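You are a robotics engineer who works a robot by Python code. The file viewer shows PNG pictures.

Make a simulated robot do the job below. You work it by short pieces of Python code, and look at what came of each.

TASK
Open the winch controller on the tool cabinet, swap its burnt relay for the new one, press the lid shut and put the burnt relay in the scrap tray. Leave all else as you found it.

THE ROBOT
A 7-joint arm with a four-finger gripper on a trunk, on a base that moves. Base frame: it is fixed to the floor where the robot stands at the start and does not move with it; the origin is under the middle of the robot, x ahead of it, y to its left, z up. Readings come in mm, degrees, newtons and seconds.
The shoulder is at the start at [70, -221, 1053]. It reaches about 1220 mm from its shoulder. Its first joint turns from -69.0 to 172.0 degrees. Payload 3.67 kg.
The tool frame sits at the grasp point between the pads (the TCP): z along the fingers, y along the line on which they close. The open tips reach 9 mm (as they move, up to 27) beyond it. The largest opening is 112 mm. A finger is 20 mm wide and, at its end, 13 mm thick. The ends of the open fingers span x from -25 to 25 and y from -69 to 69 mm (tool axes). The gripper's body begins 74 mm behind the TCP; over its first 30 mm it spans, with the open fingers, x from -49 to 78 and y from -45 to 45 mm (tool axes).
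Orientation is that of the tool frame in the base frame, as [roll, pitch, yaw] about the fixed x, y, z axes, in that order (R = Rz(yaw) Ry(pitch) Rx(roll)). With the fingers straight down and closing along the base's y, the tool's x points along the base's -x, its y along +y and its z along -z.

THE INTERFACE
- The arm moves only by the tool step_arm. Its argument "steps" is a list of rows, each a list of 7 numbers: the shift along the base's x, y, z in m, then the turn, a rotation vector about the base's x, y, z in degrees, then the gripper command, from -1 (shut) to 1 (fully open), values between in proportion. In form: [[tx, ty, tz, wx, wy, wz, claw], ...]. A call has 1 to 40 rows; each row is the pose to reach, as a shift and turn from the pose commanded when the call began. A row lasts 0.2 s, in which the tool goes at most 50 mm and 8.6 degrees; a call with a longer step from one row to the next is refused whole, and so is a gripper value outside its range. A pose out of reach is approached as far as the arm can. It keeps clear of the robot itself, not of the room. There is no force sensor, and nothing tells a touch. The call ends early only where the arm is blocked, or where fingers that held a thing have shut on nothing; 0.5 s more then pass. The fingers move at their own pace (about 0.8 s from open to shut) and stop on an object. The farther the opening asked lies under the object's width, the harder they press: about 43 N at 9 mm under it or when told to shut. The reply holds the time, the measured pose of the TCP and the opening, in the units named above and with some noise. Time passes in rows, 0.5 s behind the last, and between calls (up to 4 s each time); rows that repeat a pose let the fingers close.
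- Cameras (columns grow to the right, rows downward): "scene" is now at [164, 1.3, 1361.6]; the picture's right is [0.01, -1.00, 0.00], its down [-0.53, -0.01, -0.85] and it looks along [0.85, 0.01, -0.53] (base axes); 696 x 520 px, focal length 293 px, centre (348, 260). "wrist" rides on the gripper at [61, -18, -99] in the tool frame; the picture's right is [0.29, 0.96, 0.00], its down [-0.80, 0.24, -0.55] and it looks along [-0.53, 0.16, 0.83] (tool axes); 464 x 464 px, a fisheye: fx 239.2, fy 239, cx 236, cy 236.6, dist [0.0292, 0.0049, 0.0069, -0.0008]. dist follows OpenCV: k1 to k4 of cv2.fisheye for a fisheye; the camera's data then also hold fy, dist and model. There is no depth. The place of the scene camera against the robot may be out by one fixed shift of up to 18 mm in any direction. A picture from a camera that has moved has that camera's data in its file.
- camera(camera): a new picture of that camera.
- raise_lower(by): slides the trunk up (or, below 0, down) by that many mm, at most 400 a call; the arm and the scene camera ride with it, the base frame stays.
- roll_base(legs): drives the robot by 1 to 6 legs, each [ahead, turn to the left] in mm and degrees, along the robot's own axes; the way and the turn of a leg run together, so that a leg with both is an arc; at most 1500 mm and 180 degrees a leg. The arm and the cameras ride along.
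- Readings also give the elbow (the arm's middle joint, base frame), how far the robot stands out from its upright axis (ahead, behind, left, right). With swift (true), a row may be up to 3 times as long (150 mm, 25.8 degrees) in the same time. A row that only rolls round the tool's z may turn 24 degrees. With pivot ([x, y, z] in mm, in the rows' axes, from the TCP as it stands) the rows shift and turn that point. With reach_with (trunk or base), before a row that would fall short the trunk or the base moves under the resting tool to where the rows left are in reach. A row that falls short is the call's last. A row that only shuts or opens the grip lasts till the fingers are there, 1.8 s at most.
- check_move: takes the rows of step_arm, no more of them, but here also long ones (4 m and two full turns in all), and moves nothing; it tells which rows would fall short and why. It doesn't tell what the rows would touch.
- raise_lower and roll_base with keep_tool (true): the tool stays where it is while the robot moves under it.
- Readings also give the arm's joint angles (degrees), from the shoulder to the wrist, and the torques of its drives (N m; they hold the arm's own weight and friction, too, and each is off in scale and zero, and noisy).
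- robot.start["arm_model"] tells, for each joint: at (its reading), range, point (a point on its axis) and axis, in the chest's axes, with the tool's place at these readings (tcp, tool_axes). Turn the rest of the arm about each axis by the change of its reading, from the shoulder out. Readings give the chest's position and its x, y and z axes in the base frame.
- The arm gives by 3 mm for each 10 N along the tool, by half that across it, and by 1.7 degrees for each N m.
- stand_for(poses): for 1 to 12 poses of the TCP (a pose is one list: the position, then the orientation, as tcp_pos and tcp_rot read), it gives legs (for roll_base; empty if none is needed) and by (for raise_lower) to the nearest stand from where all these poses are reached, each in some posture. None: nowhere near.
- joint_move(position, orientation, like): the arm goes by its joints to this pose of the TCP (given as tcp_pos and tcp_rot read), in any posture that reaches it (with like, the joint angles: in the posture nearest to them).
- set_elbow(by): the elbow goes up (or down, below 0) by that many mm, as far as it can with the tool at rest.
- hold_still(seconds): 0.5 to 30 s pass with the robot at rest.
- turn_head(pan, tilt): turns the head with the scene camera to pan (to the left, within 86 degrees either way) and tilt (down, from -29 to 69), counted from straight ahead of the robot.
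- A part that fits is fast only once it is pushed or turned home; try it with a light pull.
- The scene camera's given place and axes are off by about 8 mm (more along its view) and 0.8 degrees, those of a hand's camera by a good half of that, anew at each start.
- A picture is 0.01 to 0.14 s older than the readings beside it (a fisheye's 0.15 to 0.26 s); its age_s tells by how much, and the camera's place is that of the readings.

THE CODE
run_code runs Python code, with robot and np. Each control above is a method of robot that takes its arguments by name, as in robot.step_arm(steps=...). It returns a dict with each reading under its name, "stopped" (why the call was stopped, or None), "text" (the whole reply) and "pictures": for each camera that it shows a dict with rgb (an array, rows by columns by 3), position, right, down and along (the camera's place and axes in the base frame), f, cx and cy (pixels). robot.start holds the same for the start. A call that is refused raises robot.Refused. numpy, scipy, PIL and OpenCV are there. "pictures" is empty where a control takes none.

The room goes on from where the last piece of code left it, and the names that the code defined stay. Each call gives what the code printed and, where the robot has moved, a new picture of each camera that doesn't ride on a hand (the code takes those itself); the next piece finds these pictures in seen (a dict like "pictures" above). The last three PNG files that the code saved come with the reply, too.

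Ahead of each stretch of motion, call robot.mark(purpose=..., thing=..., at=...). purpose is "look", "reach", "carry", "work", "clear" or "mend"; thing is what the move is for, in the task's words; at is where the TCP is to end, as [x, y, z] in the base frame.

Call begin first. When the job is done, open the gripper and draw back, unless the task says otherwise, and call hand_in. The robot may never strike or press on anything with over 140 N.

Request:
begin()

```text
The code runs in /workdir/runs/start0.
t: 0.0
tcp_pos: [423.3, 332.8, 1252.3]
tcp_rot: [180.0, 0.0, 179.9]
width: 112.1
joint angles: [130.2, -5.0, 100.5, 86.3, 129.8, 97.2, -82.2]
joint torques: [32.06, 19.65, 14.06, -13.35, -0.07, 0.12, -0.17]
elbow: [459.8, -140.7, 1389.9]
trunk travel left (down, up): [-501.0, 339.0]
robot x, y, heading: [-0.9, 0.2, -0.1]
stands out: [548.0, 280.0, 411.0, 300.0]
chest position: [-0.1, 0.2, 1052.6]
chest axes: [[1.0, 0.0, -0.0002], [0.0, 1.0, 0.0], [0.0002, 0.0, 1.0]]
head pan, tilt: [0.7, 31.9]
at 0 s; pictures: scene
```

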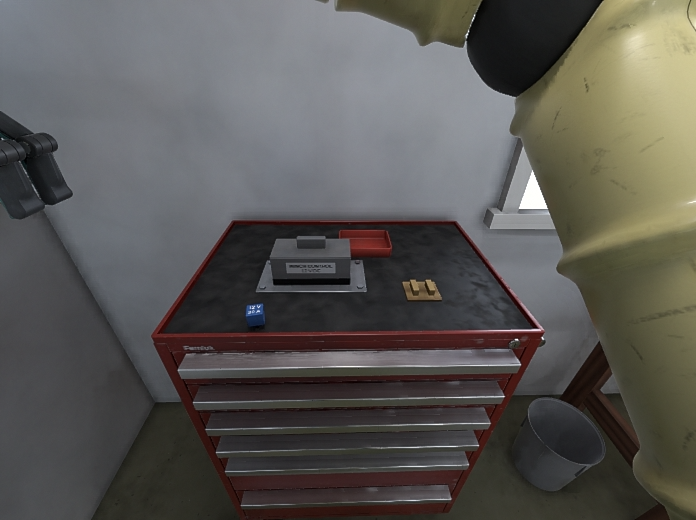

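```python
from PIL import Image
import cv2
print({k:v for k,v in robot.start.items() if k not in('pictures','text')})
s=robot.camera(camera='scene')
p=s['pictures']['scene']
print({k:v for k,v in p.items() if k!='rgb'})
im=Image.fromarray(p['rgb']).crop((220,210,470,350)).resize((1500,840),Image.LANCZOS); im.save('a.png')
w=robot.camera(camera='wrist')
q=w['pictures']['wrist']
print({k:v for k,v in q.items() if k!='rgb'})
Image.fromarray(q['rgb']).resize((928,928),Image.LANCZOS).save('b.png')
```

```text
{'stopped': None, 't': 0.0, 'tcp_pos': [423.3, 332.8, 1252.3], 'tcp_rot': [180.0, 0.0, 179.9], 'width': 112.1, 'joint angles': [130.2, -5.0, 100.5, 86.3, 129.8, 97.2, -82.2], 'joint torques': [32.06, 19.65, 14.06, -13.35, -0.07, 0.12, -0.17], 'elbow': [459.8, -140.7, 1389.9], 'trunk travel left (down, up)': [-501.0, 339.0], 'robot x, y, heading': [-0.9, 0.2, -0.1], 'stands out': [548.0, 280.0, 411.0, 300.0], 'chest position': [-0.1, 0.2, 1052.6], 'chest axes': [[1.0, 0.0, -0.0002], [0.0, 1.0, 0.0], [0.0002, 0.0, 1.0]], 'head pan, tilt': [0.7, 31.9], 'arm_model': {'at': [130.16, -5.05, 100.53, 86.29, 129.84, 97.2, -82.21], 'range': [[-66.0, 170.0], [-23.0, 147.0], [-147.0, 147.0], [2.0, 144.0], [-164.0, 164.0], [-115.0, 115.0], [-172.0, 172.0]], 'point': [[69.8, -136.1, 0.1], [69.8, -221.4, 0.1], [188.6, -207.7, 100.3], [458.9, -139.9, 337.3], [466.5, 12.0, 379.8], [422.6, 332.9, 420.7], [422.6, 332.9, 365.7]], 'axis': [[0.0, -1.0, 0.0], [0.6451, 0.0, -0.7641], [0.7612, 0.088, 0.6426], [-0.6219, -0.1821, 0.7616], [-0.1344, 0.983, 0.1253], [-0.9908, -0.1354, -0.0002], [0.0002, 0.0, -1.0]], 'slides': [False, False, False, False, False, False, False], 'tcp': [422.7, 332.9, 199.2], 'tool_axes': [[-1.0, 0.0, -0.0002], [0.0, 1.0, 0.0], [0.0002, 0.0, -1.0]]}}
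{'position': array([1.6400e+02, 1.3000e+00, 1.3616e+03]), 'right': array([ 0.0116, -0.9999,  0.    ]), 'down': array([-0.5289, -0.0061, -0.8486]), 'along': array([ 0.8486,  0.0098, -0.529 ]), 'f': 293.0, 'cx': 348.0, 'cy': 260.0, 'age_s': 0.111}
{'position': array([ 362.2,  313.5, 1351.1]), 'right': array([-0.2891,  0.9573,  0.0019]), 'down': array([0.797 , 0.2396, 0.5545]), 'along': array([ 0.5303,  0.1618, -0.8322]), 'f': 239.2, 'cx': 236.0, 'cy': 236.6, 'fy': 239.0, 'dist': array([ 0.0292,  0.0049,  0.0069, -0.0008]), 'model': 'fisheye', 'age_s': 0.224}
at 0 s; pictures: a.png, b.png
```

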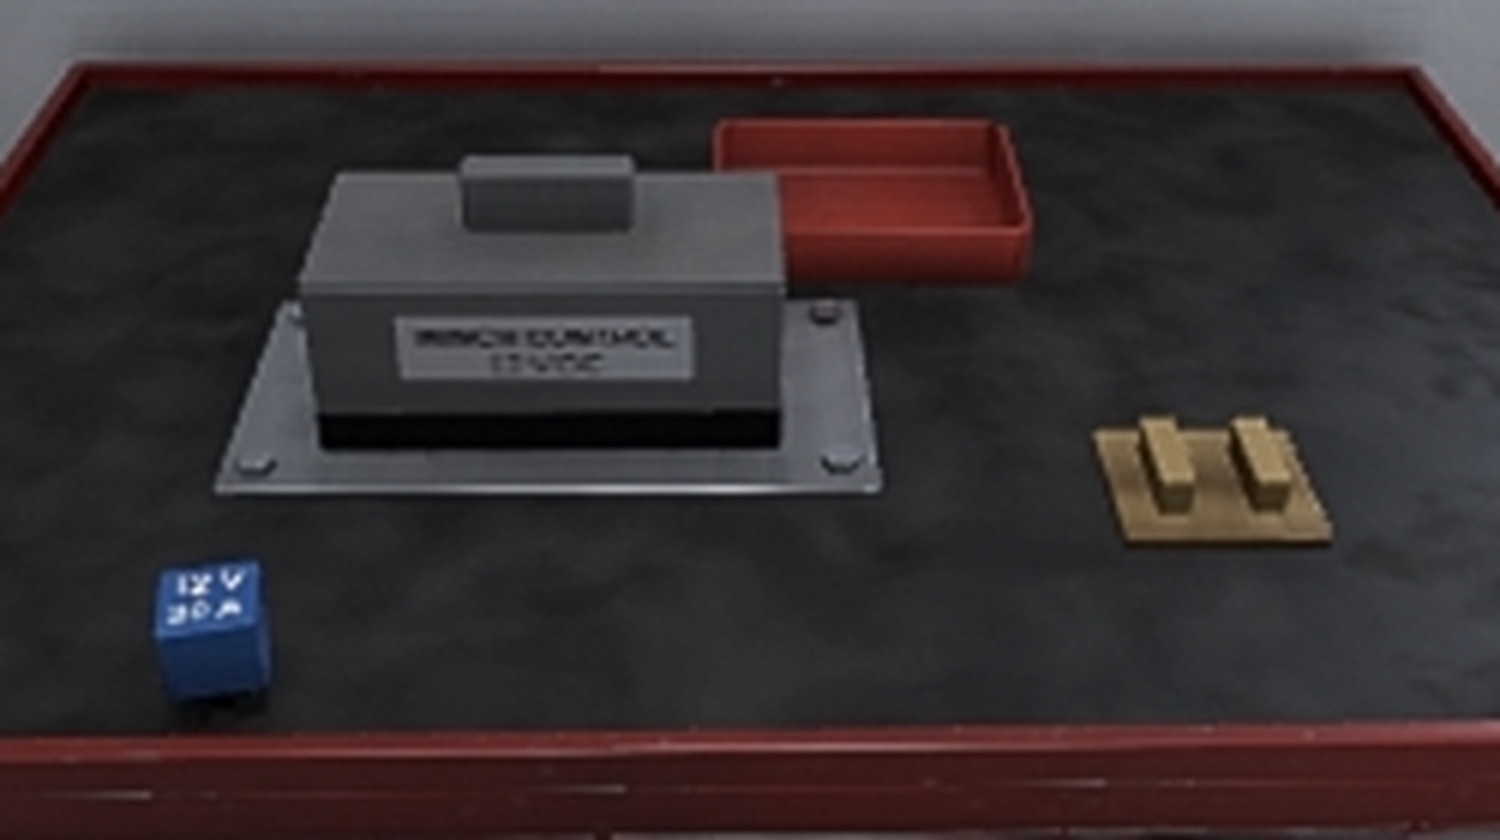

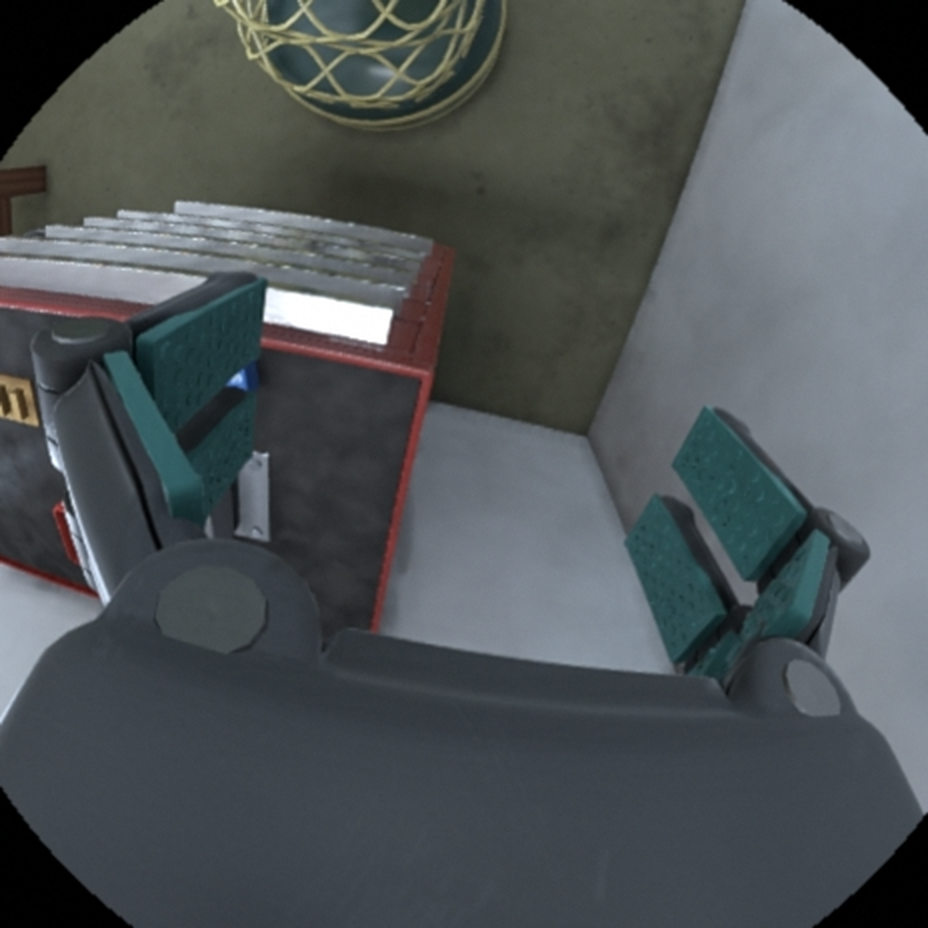

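```python
from scipy.spatial.transform import Rotation as Rot
def ray(p,u,v):
    if p.get('model')=='fisheye':
        K=np.array([[p['f'],0,p['cx']],[0,p['fy'],p['cy']],[0,0,1.]])
        x,y=cv2.fisheye.undistortPoints(np.array([[[u,v]]],float),K,np.array(p['dist'],float))[0,0]
    else:
        x=(u-p['cx'])/p['f'];y=(v-p['cy'])/p['f']
    d=x*np.array(p['right'])+y*np.array(p['down'])+np.array(p['along'])
    return np.array(p['position'],float),d/np.linalg.norm(d)
def onz(p,u,v,z):
    o,d=ray(p,u,v);return o+d*(z-o[2])/d[2]
def proj(p,X):
    X=np.atleast_2d(np.array(X,float))-p['position']
    c=np.stack([X@p['right'],X@p['down'],X@p['along']],1)
    if p.get('model')=='fisheye':
        r=np.hypot(c[:,0],c[:,1]);th=np.arctan2(r,c[:,2]);k=p['dist']
        td=th*(1+k[0]*th**2+k[1]*th**4+k[2]*th**6+k[3]*th**8)
        return np.stack([p['cx']+p['f']*td*c[:,0]/r,p['cy']+p['fy']*td*c[:,1]/r],1)
    return np.stack([p['cx']+p['f']*c[:,0]/c[:,2],p['cy']+p['f']*c[:,1]/c[:,2]],1)
def tri(obs):
    A=np.zeros((3,3));b=np.zeros(3);R=[]
    for p,u,v in obs:
        o,d=ray(p,u,v);M=np.eye(3)-np.outer(d,d);A+=M;b+=M@o;R.append((o,M))
    X=np.linalg.solve(A,b)
    return X,[round(float(np.linalg.norm(M@(X-o))),1) for o,M in R]
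def shot(cam,n=6):
    ps=[robot.camera(camera=cam)['pictures'][cam] for _ in range(n)]
    p=dict(ps[-1]);p['rgb']=np.mean([a['rgb'] for a in ps],0).round().astype(np.uint8)
    for k in('position','right','down','along'):p[k]=np.mean([a[k] for a in ps],0)
    return p
from PIL import ImageDraw
def crop(p,box,s,name,gam=1,step=10,pts=None,lines=None):
    a=p['rgb'].astype(float)/255
    a=(a**gam*255).astype(np.uint8)
    x0,y0,x1,y1=box
    im=Image.fromarray(a).crop(box).resize(((x1-x0)*s,(y1-y0)*s),Image.BICUBIC)
    d=ImageDraw.Draw(im)
    for x in range(-(-x0//step)*step,x1,step):
        X=(x-x0+.5)*s;d.line([X,0,X,8],fill='yellow');d.text((X+2,8),str(x),fill='yellow')
    for y in range(-(-y0//step)*step,y1,step):
        Y=(y-y0+.5)*s;d.line([0,Y,8,Y],fill='yellow');d.text((10,Y-5),str(y),fill='yellow')
    if pts is not None:
        for u,v in pts:
            X=(u-x0+.5)*s;Y=(v-y0+.5)*s;d.ellipse([X-2,Y-2,X+2,Y+2],fill='lime')
    if lines is not None:
        for L in lines:
            d.line([((u-x0+.5)*s,(v-y0+.5)*s) for u,v in L],fill='lime')
    im.save(name)
np.set_printoptions(precision=1,suppress=True)
S0=shot('scene');W0=shot('wrist')
print(tri([(S0,152,335),(W0,216,187)]))
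print(tri([(S0,256,291.5),(W0,134,226)]))
crop(S0,(235,225,375,335),10,'a.png',.7)
crop(W0,(0,130,230,330),5,'b.png',.8)
crop(S0,(390,265,455,310),14,'c.png',.7)
```

```text
(array([ 502.5,  324.9, 1004.7]), [1.0, 1.0])
(array([626.3, 193.6, 993.3]), [4.0, 4.0])
at 0 s; pictures: a.png, b.png, c.png
```

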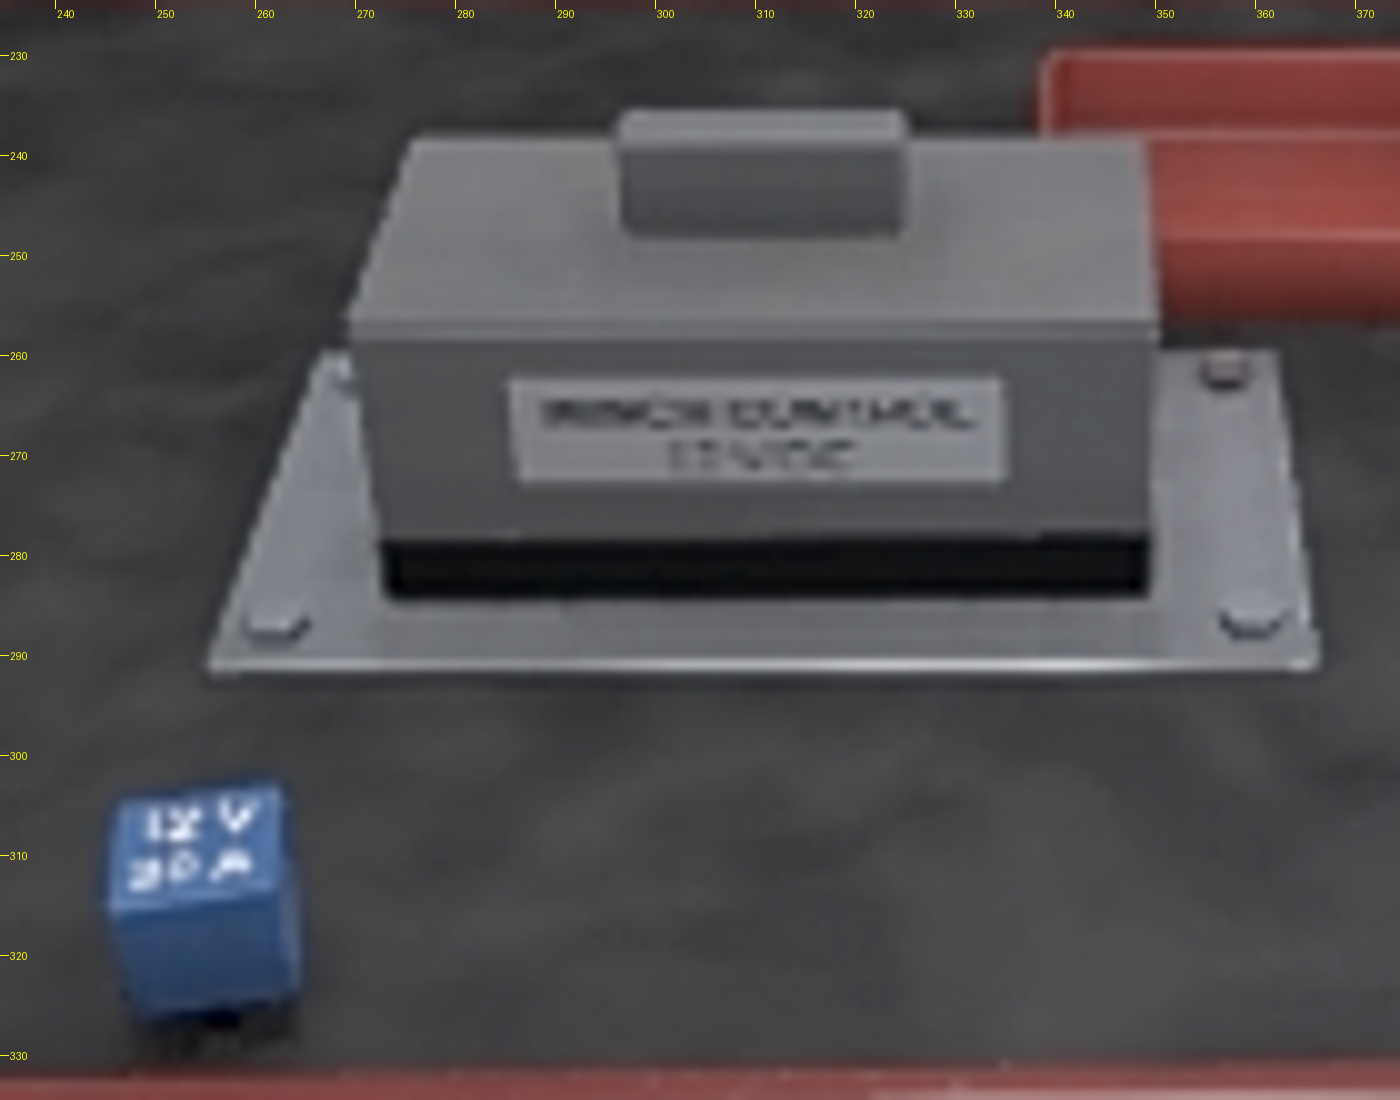

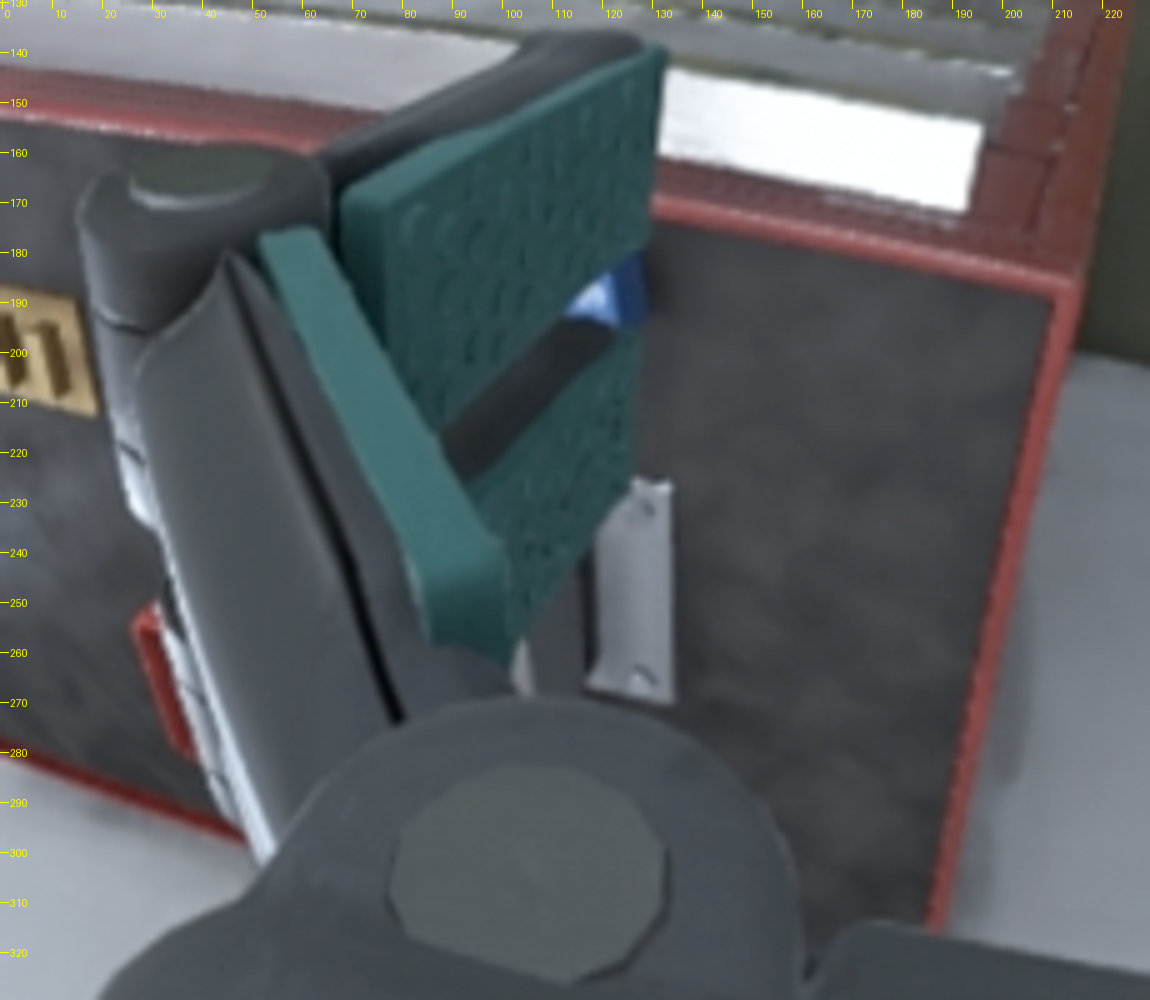

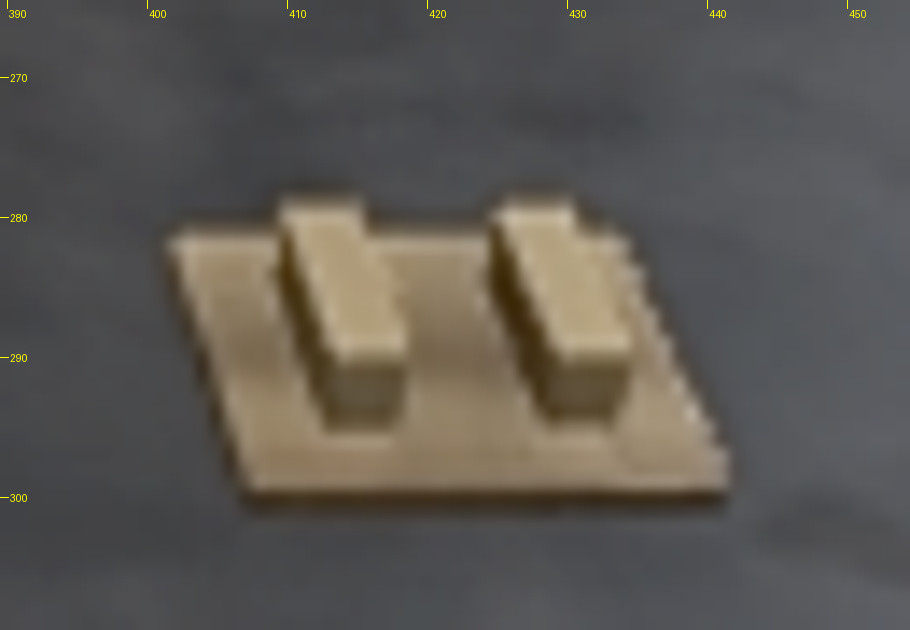

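```python
print(tri([(S0,255.5,291),(W0,133.7,226)]),tri([(S0,266.5,259.6),(W0,134.3,270)]),tri([(S0,407,299.5),(W0,15.5,189.5)]),tri([(S0,401.3,281.3),(W0,19,212.5)]))
z=992
for n,(u,v) in dict(pFL=(255.5,291),pFR=(366.4,290.5),pBL=(266.5,259.6),pBR=(362,259.6),bFL=(273,284.5),bFR=(349.4,284.2),wFL=(407,299.5),wFR=(441.5,299.3),wBL=(401.3,281.3),trayFR=(389,256.5),relay=(257,326)).items(): print(n,onz(S0,u,v,z))
def onx(p,u,v,x):
    o,d=ray(p,u,v);return o+d*(x-o[0])/d[0]
xf=onz(S0,310,284.3,z)[0]
for uv in [(272.5,278.5),(349.6,277.8),(269.2,256.7),(350.5,256.5)]:print(onx(S0,*uv,xf))
zt=onx(S0,310,256.6,xf)[2]
for uv in [(275.7,238.2),(349,238.2),(296.7,248.3),(325,248)]:print(onz(S0,*uv,zt))
xh=onz(S0,310,248.2,zt)[0]
print(onx(S0,296,238.8,xh),onx(S0,325.3,238.8,xh))
zh=onx(S0,310,238.8,xh)[2];print(onz(S0,310,235.5,zh))
for uv in [(152,335),(544,331),(233,221),(456,221)]:print(onz(S0,*uv,1003))
```

```text
(array([624.7, 193.8, 995.7]), [4.0, 4.0]) (array([735.9, 199.2, 998.7]), [5.7, 5.7]) (array([ 622. , -111.1,  980. ]), [3.0, 3.0]) (array([ 676.9, -107.1,  985.5]), [2.7, 2.7])
pFL [635.3 195.3 992. ]
pFR [639.5 -30.8 992. ]
pBL [756.4 202.9 992. ]
pBR [759.1 -25.3 992. ]
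bFL [657.7 164.7 992. ]
bFR [660.6   4.1 992. ]
wFL [ 611.9 -109.2  992. ]
wFR [ 613.3 -177.   992. ]
wBL [ 672.2 -106.7  992. ]
trayFR [774.1 -91.3 992. ]
relay [536.5 165.  992. ]
[ 659.3  164.2 1006.3]
[ 659.3    3.7 1009.4]
[ 659.3  163.5 1059.4]
[ 659.3    2.1 1061. ]
[ 736.6  167.5 1060.2]
[ 738.4    5.7 1060.2]
[ 692.2  114.  1060.2]
[ 694.1   55.3 1060.2]
[ 692.9  113.5 1082.1] [ 692.9   53.7 1082.5]
[ 707.6   86.7 1082.3]
[ 503.   326.7 1003. ]
[ 519.5 -321.1 1003. ]
[ 952.2  348.7 1003. ]
[ 959.8 -307.2 1003. ]
at 0 s; pictures: none, as the robot has not moved
```

```python
from scipy.spatial.transform import Slerp
def RR(yaw,pitch=0,roll=180): return Rot.from_euler('xyz',[roll,pitch,yaw],degrees=True)
cmd={'p':np.array([423.3,332.8,1252.3]),'R':RR(179.9),'g':1.0}
def G(w): return float(np.clip(w/56-1,-1,1))
def plan(way,v=160,w=32,minrows=2,rnd=25,hold=0):
    # way: list of (pos, Rot or None, grip or None); rounded corners, eased speed
    P=[cmd['p']];Rs=[cmd['R']];Gs=[cmd['g']]
    for p_,R_,g_ in way:
        P.append(np.array(p_,float));Rs.append(Rs[-1] if R_ is None else R_);Gs.append(Gs[-1] if g_ is None else g_)
    P=np.array(P)
    L=[max(np.linalg.norm(P[i+1]-P[i]),np.degrees((Rs[i+1]*Rs[i].inv()).magnitude())*v/w,1e-3) for i in range(len(P)-1)]
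    s=np.r_[0,np.cumsum(L)]
    n=max(minrows,int(np.ceil(s[-1]/v/0.2*1.25)))
    t=np.arange(1,n+1)/n; a=0.2
    e=np.where(t<a,t*t/(2*a),np.where(t>1-a,1-a-(1-t)**2/(2*a),t-a/2))/(1-a)
    sl=Slerp(s,Rot.concatenate(Rs));rows=[]
    for x in np.clip(e*s[-1],0,s[-1]):
        h=min(rnd,x,s[-1]-x);xs=np.linspace(x-h,x+h,9)
        pp=np.array([np.interp(xs,s,P[:,k]).mean() for k in range(3)])
        rv=(sl(x)*cmd['R'].inv()).as_rotvec(degrees=True)
        rows.append([*((pp-cmd['p'])/1000),*rv,float(np.interp(x,s,Gs))])
    rows+= [rows[-1]]*hold
    return [[float(a) for a in r] for r in rows],(P[-1],Rs[-1],Gs[-1])
def show(r):
    print({k:r[k] for k in('t','stopped','tcp_pos','tcp_rot','width','joint angles','joint torques','elbow') if k in r})
def go(way,**k):
    global last
    rows,end=plan(way,**k)
    r=robot.step_arm(steps=rows);last=r
    cmd['p'],cmd['R'],cmd['g']=end
    show(r)
    if r['stopped']:
        print(r['text']);cmd['p']=np.array(r['tcp_pos']);cmd['R']=Rot.from_euler('xyz',r['tcp_rot'],degrees=True)
    return r
def grip(g):
    global last
    r=robot.step_arm(steps=[[0,0,0,0,0,0,g]]);cmd['g']=g;last=r;show(r);return r
rows,_=plan([((695,85,1150),RR(91),G(70))])
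print(len(rows));print(robot.check_move(steps=rows)['text'])
rows,_=plan([((695,85,1150),RR(91),G(70)),((695,85,1070),None,None),((695,85,1170),None,None),((770,-210,1170),None,None),((770,-210,1050),None,None)],v=300,w=60)
print(len(rows));print(robot.check_move(steps=rows)['text'])
```

```text
18
every row is in reach
22
every row is in reach
at 0 s; pictures: scene
```

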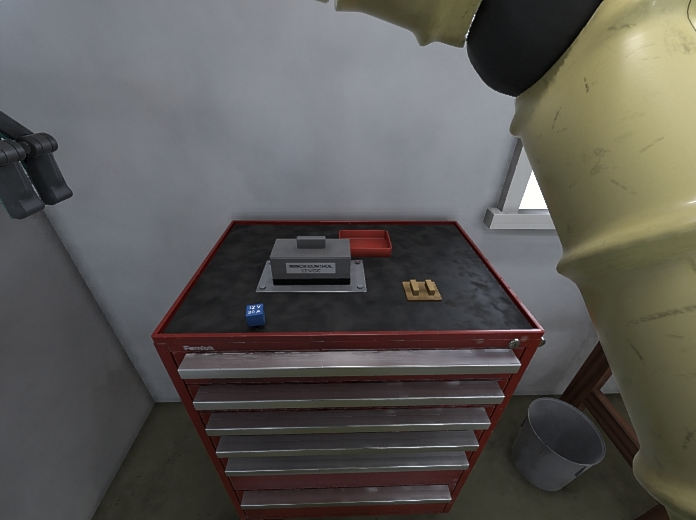

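```python
robot.mark(purpose='reach',thing='lid of the winch controller',at=[697,85,1078])
go([((610,162,1175),RR(118),1.0)],v=190,w=34)
W1=shot('wrist');crop(W1,(0,0,464,464),2,'a.png',.8,step=50)
```

```text
{'t': 2.9, 'stopped': None, 'tcp_pos': [609.7, 162.6, 1175.9], 'tcp_rot': [-179.9, 0.0, 117.8], 'width': 112.1, 'joint angles': [129.4, 12.4, 81.4, 92.2, 128.3, 89.9, -41.2], 'joint torques': [38.82, 9.68, 14.66, -13.84, -0.11, 0.21, -0.25], 'elbow': [469.8, -300.3, 1377.1]}
at 3 s; pictures: scene, a.png
```

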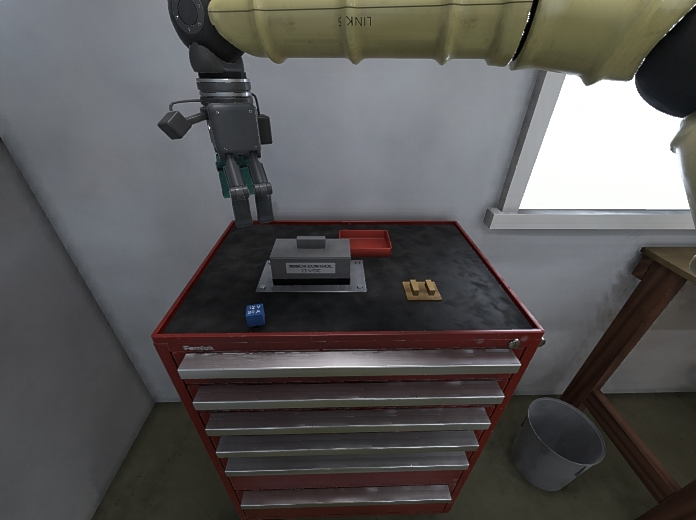

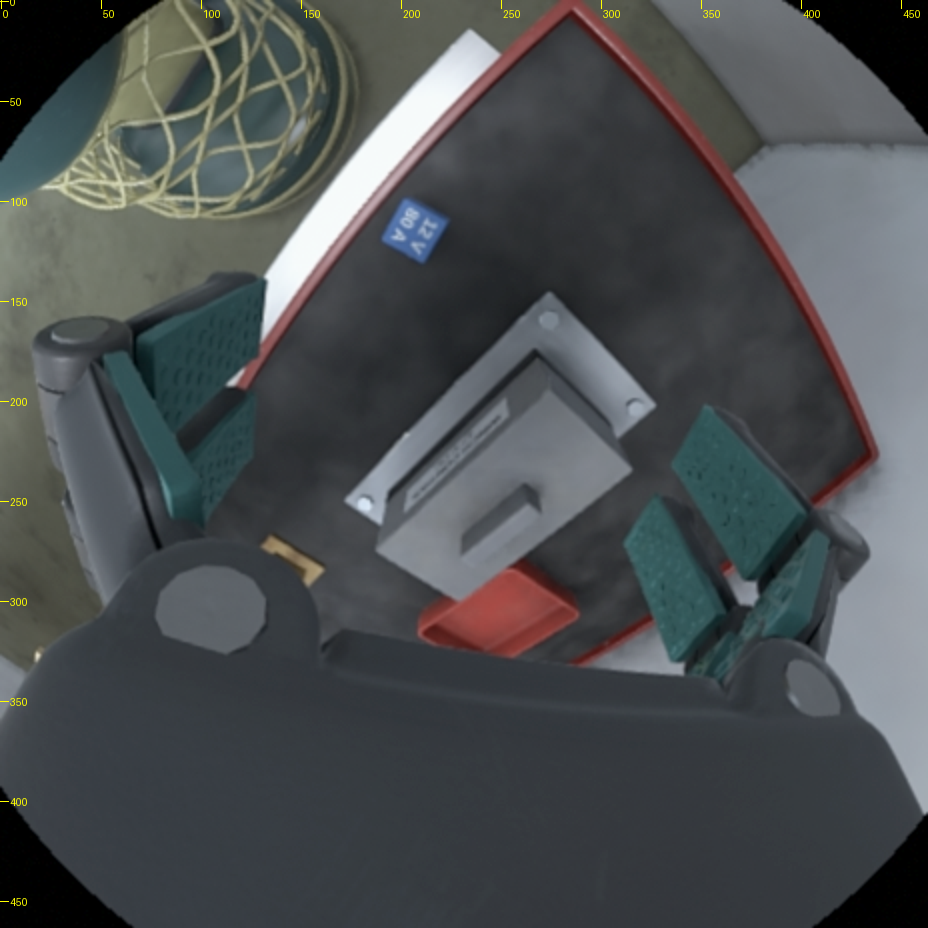

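```python
S1=shot('scene');T1=last
crop(W1,(165,135,335,310),7,'a.png',.8)
crop(W1,(180,88,235,140),14,'b.png',.8)
crop(S1,(150,60,300,240),6,'c.png',.7)
```

```text
at 3 s; pictures: a.png, b.png, c.png
```

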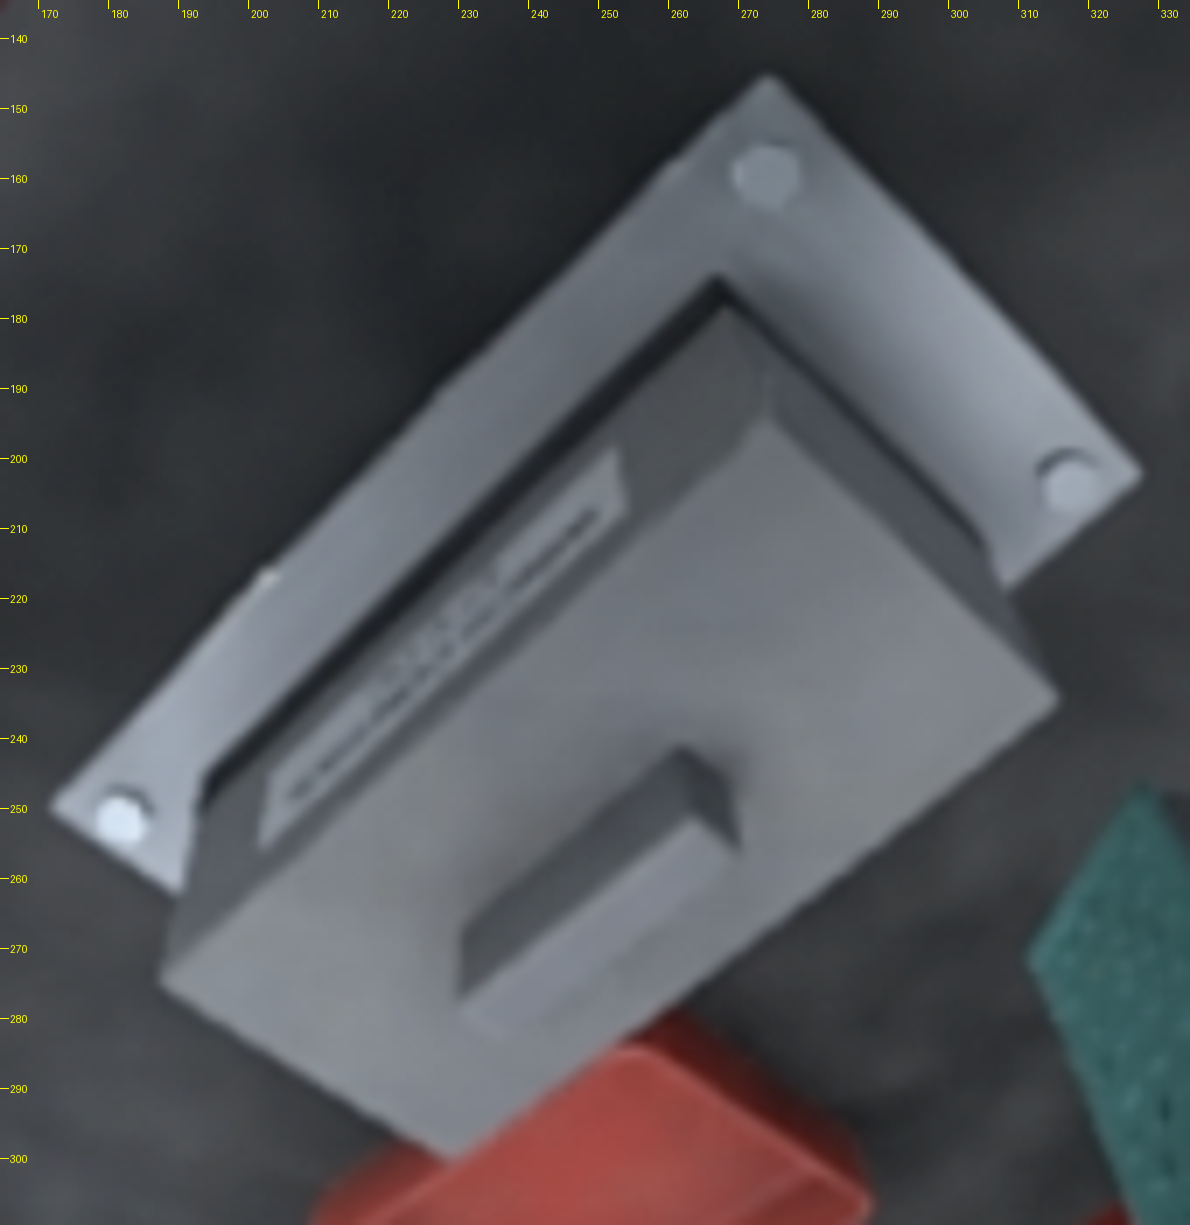

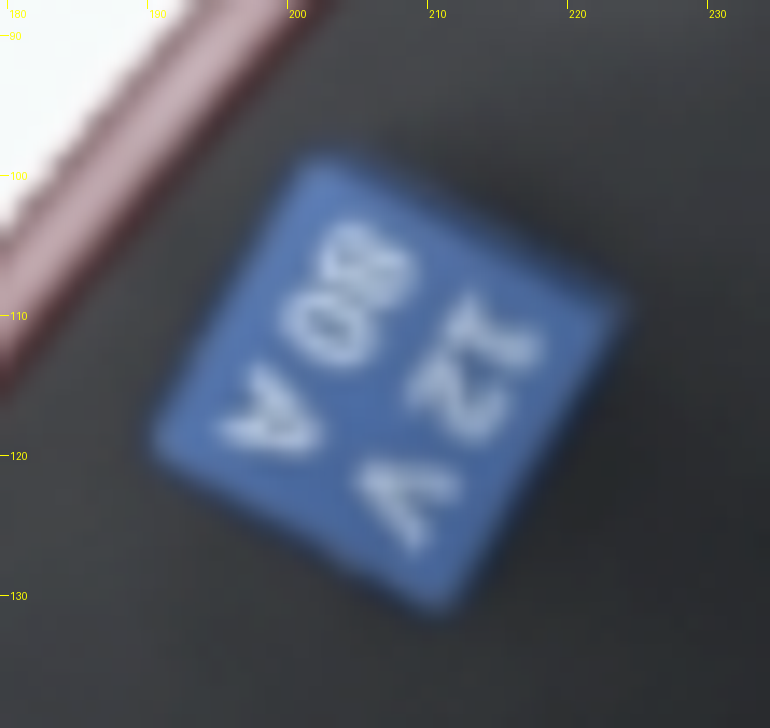

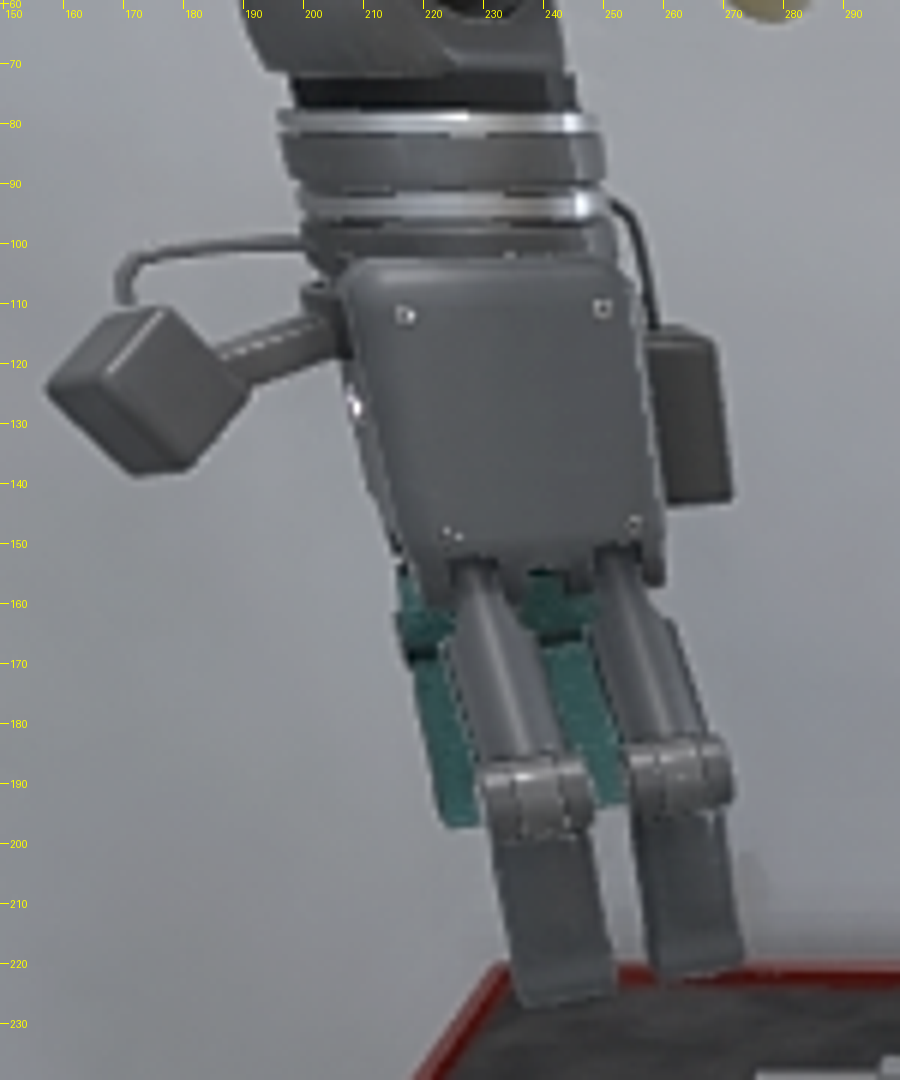

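```python
def toolpose(r): return np.array(r['tcp_pos']),Rot.from_euler('xyz',r['tcp_rot'],degrees=True)
tp,tR=toolpose(T1)
tips=np.array([[x,y,9] for y in(-56,56) for x in(25,5,-5,-25)],float)
print(proj(W1,tp+tR.apply(tips)))
tips2=np.array([[x,y,9] for y in(-69,-56,56) for x in(25,5,-5,-25)],float)
print(proj(S1,tp+tR.apply(tips2)))
crop(W1,(295,190,425,340),7,'a.png',.7,pts=proj(W1,tp+tR.apply(tips)))
crop(W0,(295,190,425,340),7,'b.png',.7,pts=proj(W1,tp+tR.apply(tips)))
crop(S1,(205,150,285,235),12,'c.png',.7,pts=proj(S1,tp+tR.apply(tips2)))
for n,a,b in [('pFL',(255.5,291),(274.2,144.6)),('pFR',(366.4,290.5),(171.4,249.8)),('pBL',(266.5,259.6),(328,202.2)),('lFL',(269.2,256.7),(274,194.5)),('lFR',(350.5,256.5),(187.2,275.2)),('lBL',(275.7,238.2),(316,234.6)),('lBR',(349,238.2),(229.3,300.8)),('hFL',(296,238.8),(263.7,251.2)),('hFR',(325.3,238.8),(229.8,278.3)),('rFL',(244.8,315),(201.7,98.5)),('rFR',(262.3,313.3),(189.7,119.7)),('rBR',(262.4,302.5),(211.3,132.2)),('rBL',(246,304.3),(223.6,110.5))]:
    print(n,tri([(S0,*a),(W1,*b)]))
```

```text
[[136.8 146.6]
 [132.4 184.4]
 [130.9 201.5]
 [129.  232. ]
 [348.1 208. ]
 [331.4 237.4]
 [323.4 250.8]
 [308.4 274.9]]
[[245.8 237. ]
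 [259.8 234.1]
 [266.6 232.7]
 [279.8 230. ]
 [244.1 233.4]
 [257.8 230.6]
 [264.5 229.3]
 [277.5 226.7]
 [232.1 207.9]
 [243.8 206. ]
 [249.5 205. ]
 [260.7 203.2]]
pFL (array([640.4, 196.9, 988.2]), [0.5, 0.5])
pFR (array([653.3, -29.5, 977.8]), [3.6, 3.6])
pBL (array([745.2, 199.7, 998.7]), [0.6, 0.6])
lFL (array([ 660.6,  164.7, 1058.1]), [0.9, 0.9])
lFR (array([ 674.1,    4.7, 1047.8]), [4.4, 4.4])
lBL (array([ 729. ,  167.3, 1062.6]), [2.2, 2.2])
lBR (array([ 747.9,    8.6, 1050.1]), [5.3, 5.3])
hFL (array([ 695.5,  116.7, 1077.9]), [3.5, 3.5])
hFR (array([ 702.3,   57.9, 1072.7]), [5.2, 5.2])
rFL (array([ 542.7,  181.5, 1013.2]), [2.9, 2.9])
rFR (array([ 549. ,  154.5, 1011.2]), [1.6, 1.6])
rBR (array([ 575.4,  160.6, 1013.5]), [1.8, 1.8])
rBL (array([ 568.4,  187.4, 1015.2]), [2.4, 2.4])
at 3 s; pictures: a.png, b.png, c.png
```

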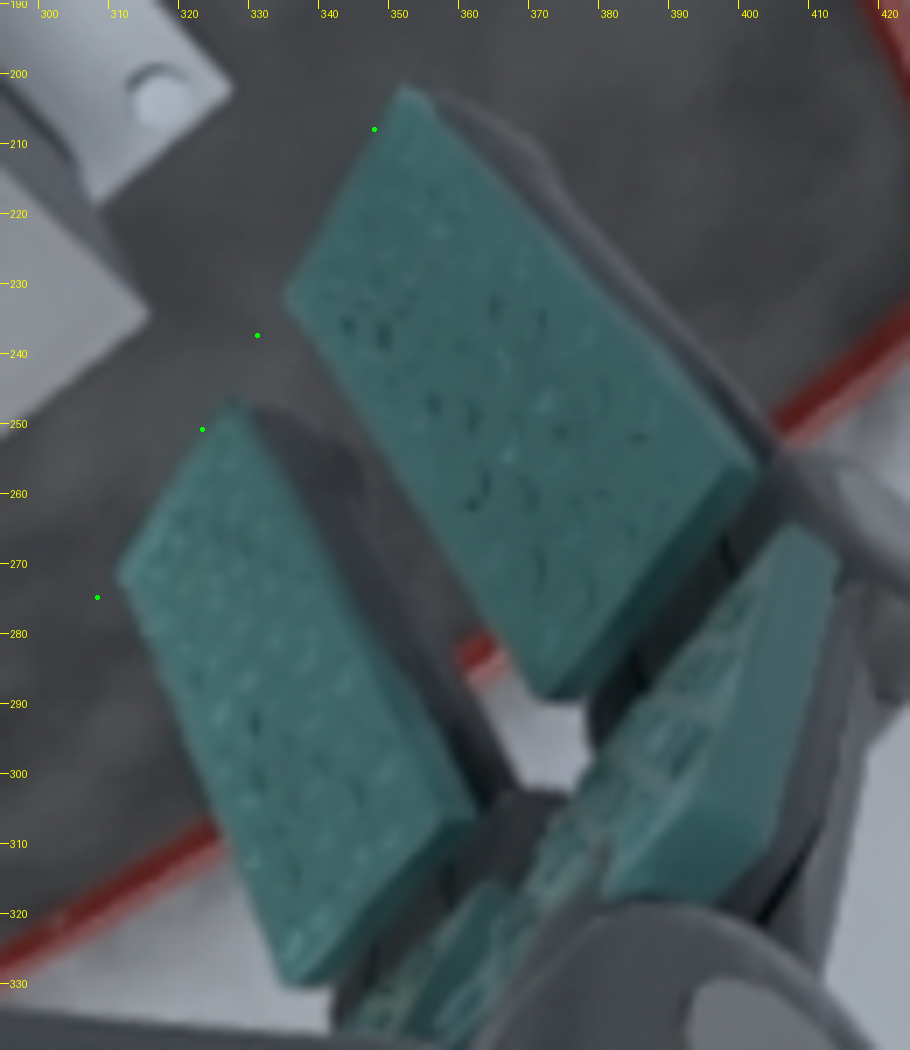

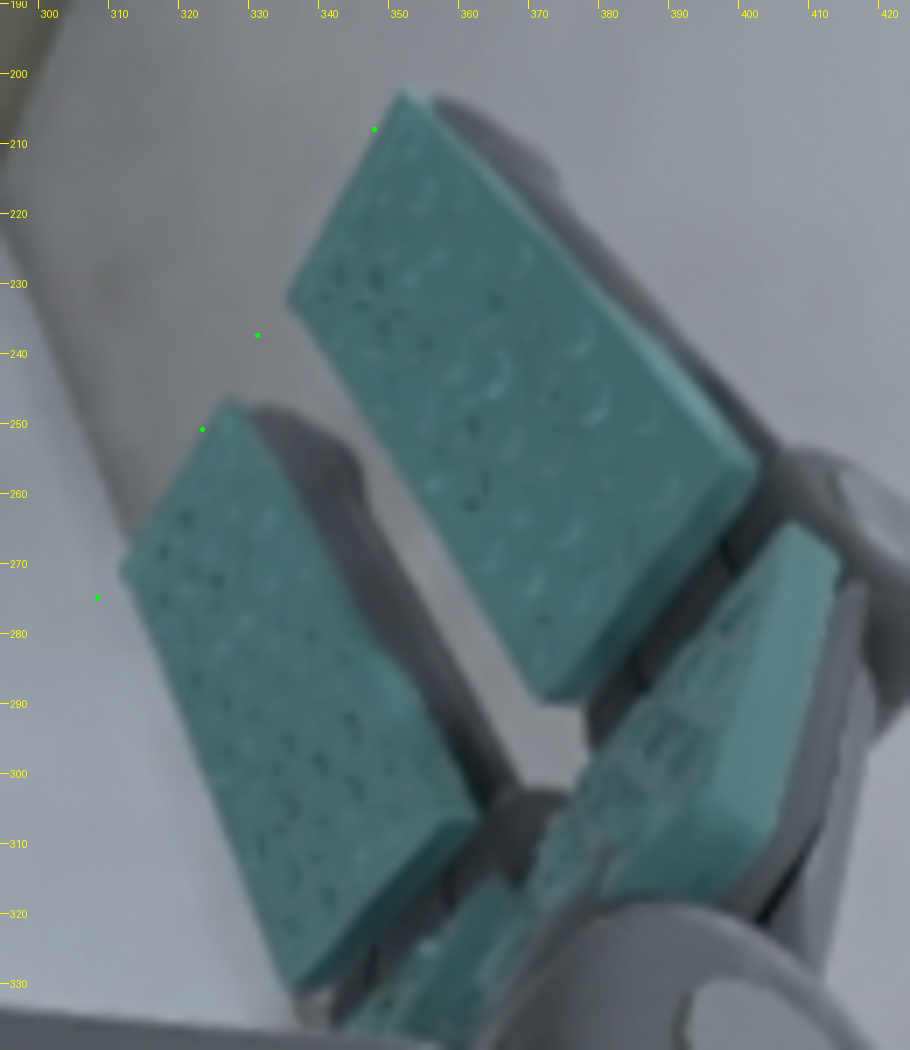

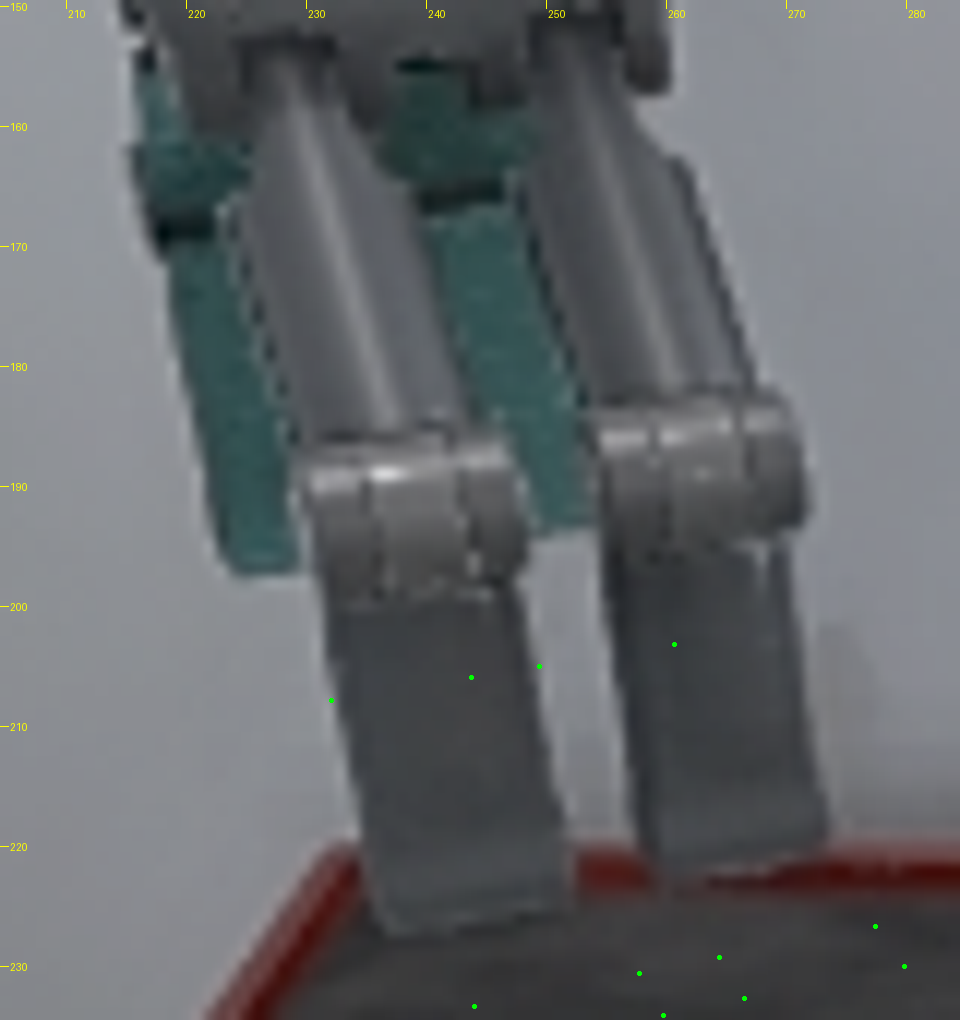

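```python
from scipy.optimize import least_squares
PR={}  # name:(prior,sigma)
for i in range(3):
    PR[f'wt{i}']=(0,4);PR[f'wr{i}']=(0,.5);PR[f'st{i}']=(0,12);PR[f'sr{i}']=(0,.8)
PR.update(bx=(700,50),by=(80,50),byaw=(0,10),zp=(985,50),pa=(58,20),pb=(113,20),la=(40,20),lb=(80,20),zl=(1055,50),ha=(7,5),hb=(30,10),zh=(1075,50),
          rx=(555,50),ry=(170,50),ryaw=(12,20),rz=(1013,50),rh=(14,5),tz=(9,2),tx=(25,.5),ti=(5,.5))
def fix(p,m):
    c='w' if p.get('model')=='fisheye' else 's'
    A=np.array([p['right'],p['down'],p['along']]).T
    U,_,Vt=np.linalg.svd(A);A=U@Vt
    q=dict(p);q['position']=np.array(p['position'])+A@np.array([m[f'{c}t{i}'] for i in range(3)])
    B=A@Rot.from_rotvec([m[f'{c}r{i}'] for i in range(3)],degrees=True).as_matrix()
    q['right'],q['down'],q['along']=B.T
    return q
def fr(x,y,yaw,a,b,z):
    c,s=np.cos(np.radians(yaw)),np.sin(np.radians(yaw));return np.array([x+c*a-s*b,y+s*a+c*b,z])
SG=dict(FL=(-1,1),FR=(-1,-1),BL=(1,1),BR=(1,-1))
def BX(a,b,z,k): return lambda m: fr(m['bx'],m['by'],m['byaw'],SG[k][0]*m[a],SG[k][1]*m[b],m[z])
PL=lambda k:BX('pa','pb','zp',k);LT=lambda k:BX('la','lb','zl',k);HT=lambda k:BX('ha','hb','zh',k);HB=lambda k:BX('ha','hb','zl',k)
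def RT(k): return lambda m: fr(m['rx'],m['ry'],m['ryaw'],SG[k][0]*m['rh'],SG[k][1]*m['rh'],m['rz'])
def TIP(r,sx,kx,y):
    tp,tR=toolpose(r);return lambda m: tp+tR.apply([sx*m[kx],y,m['tz']])
OB=[]
def add(p,f,uv,s=.6,n=''):OB.append((p,f,np.array(uv,float),s,n))
for f,a,b in [(PL('FL'),(255.5,290.7),(274.2,144.6)),(PL('FR'),(366.4,290.3),(171.4,249.8)),(PL('BL'),(266.5,259.6),(328,202.2)),(LT('FL'),(269.2,256.7),(274,194.5)),(LT('FR'),(350.5,256.5),(187.2,275.2)),(LT('BL'),(275.7,238.2),(316,234.6)),(LT('BR'),(349,238.2),(229.3,300.8)),(HT('FL'),(296,238.8),(263.7,251.2)),(HT('FR'),(325.3,238.8),(229.8,278.3)),(HB('FL'),(296.7,248.2),(261.8,241)),(HT('BL'),(297,235.5),(270.5,256.5)),(RT('FL'),(244.8,315),(201.7,98.5)),(RT('FR'),(262.3,313.3),(189.7,119.7)),(RT('BR'),(262.4,302.5),(211.3,132.2)),(RT('BL'),(246,304.3),(223.6,110.5))]:
    add(S0,f,a,n='S0');add(W1,f,b,n='W1')
add(S0,PL('BR'),(362,259.6),n='S0');add(W0,PL('FL'),(133.7,226),1,'W0');add(W0,PL('BL'),(134.3,270),1,'W0')
for a,uv in [((1,'tx',56),(352,201.7)),((1,'ti',56),(335,232)),((-1,'ti',56),(327,245.8)),((-1,'tx',56),(311.2,271.3)),((1,'tx',-56),(132.7,139.3))]:add(W1,TIP(T1,*a),uv,1,'tipW')
for a,uv in [((1,'tx',56),(223,197.7)),((1,'tx',-64),(236.3,227.5)),((1,'ti',-64),(252.3,225)),((-1,'ti',-64),(258,223)),((-1,'tx',-64),(273.5,220.5))]:add(S1,TIP(T1,*a),uv,1.5,'tipS')
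M={}
def solve(pr=True):
    global M
    ks=list(PR)
    def res(x):
        m=dict(zip(ks,x));cache={};out=[(m[k]-PR[k][0])/PR[k][1] for k in ks]
        for p,f,uv,s,n in OB:
            if id(p) not in cache:cache[id(p)]=fix(p,m)
            out+=list((proj(cache[id(p)],f(m))[0]-uv)/s)
        return np.array(out)
    r=least_squares(res,[M.get(k,PR[k][0]) for k in ks],loss='soft_l1',f_scale=1.5)
    M=dict(zip(ks,r.x));sd=np.sqrt(np.diag(np.linalg.inv(r.jac.T@r.jac)))
    if pr:
        print(', '.join(f'{k}={M[k]:.1f}±{e:.1f}' for k,e in zip(ks,sd)))
        e=r.fun[len(ks):].reshape(-1,2)
        print('rms',e.std().round(2),[(i,OB[i][4],(e[i]*OB[i][3]).round(1).tolist()) for i in range(len(OB)) if abs(e[i]).max()>2])
solve()
```

```text
wt0=-0.5±0.7, wr0=-0.8±0.3, st0=-2.3±3.5, sr0=-0.7±0.4, wt1=1.3±1.3, wr1=0.1±0.3, st1=1.9±3.7, sr1=0.9±0.4, wt2=3.7±1.7, wr2=0.3±0.2, st2=22.0±5.2, sr2=-0.7±0.3, bx=715.3±2.2, by=77.9±1.5, byaw=2.1±0.3, zp=967.5±4.4, pa=59.8±0.9, pb=114.4±1.5, la=38.8±0.7, lb=80.7±1.0, zl=1037.8±3.5, ha=5.7±0.5, hb=29.3±0.5, zh=1059.7±3.3, rx=564.8±0.8, ry=162.9±0.7, ryaw=12.8±0.9, rz=998.7±3.5, rh=14.0±0.3, tz=8.1±1.9, tx=25.0±0.3, ti=4.9±0.3
rms 0.46 []
at 3 s; pictures: none, as the robot has not moved
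```

```python
robot.mark(purpose='reach',thing='lid of the winch controller',at=[715,78,1068])
go([((715,78,1112),RR(92),G(56))],v=160,w=32)
W2=shot('wrist');S2=shot('scene');T2=last
def lidpts(m): return [f(k)(m) for f in(PL,LT,HT,HB) for k in SG]
crop(W2,(100,60,380,340),4,'a.png',.8,pts=proj(fix(W2,M),lidpts(M)))
crop(W2,(0,0,464,464),2,'b.png',.8,step=50,pts=proj(fix(W2,M),[RT(k)(M) for k in SG]))
```

```text
{'t': 4.5, 'stopped': None, 'tcp_pos': [716.6, 77.8, 1109.9], 'tcp_rot': [-179.8, -0.2, 92.2], 'width': 55.5, 'joint angles': [126.9, 17.4, 71.5, 89.1, 125.4, 85.6, -27.8], 'joint torques': [43.53, 6.3, 15.11, -13.12, -0.06, 0.08, -0.14], 'elbow': [483.3, -344.2, 1346.4]}
at 5 s; pictures: scene, a.png, b.png
```

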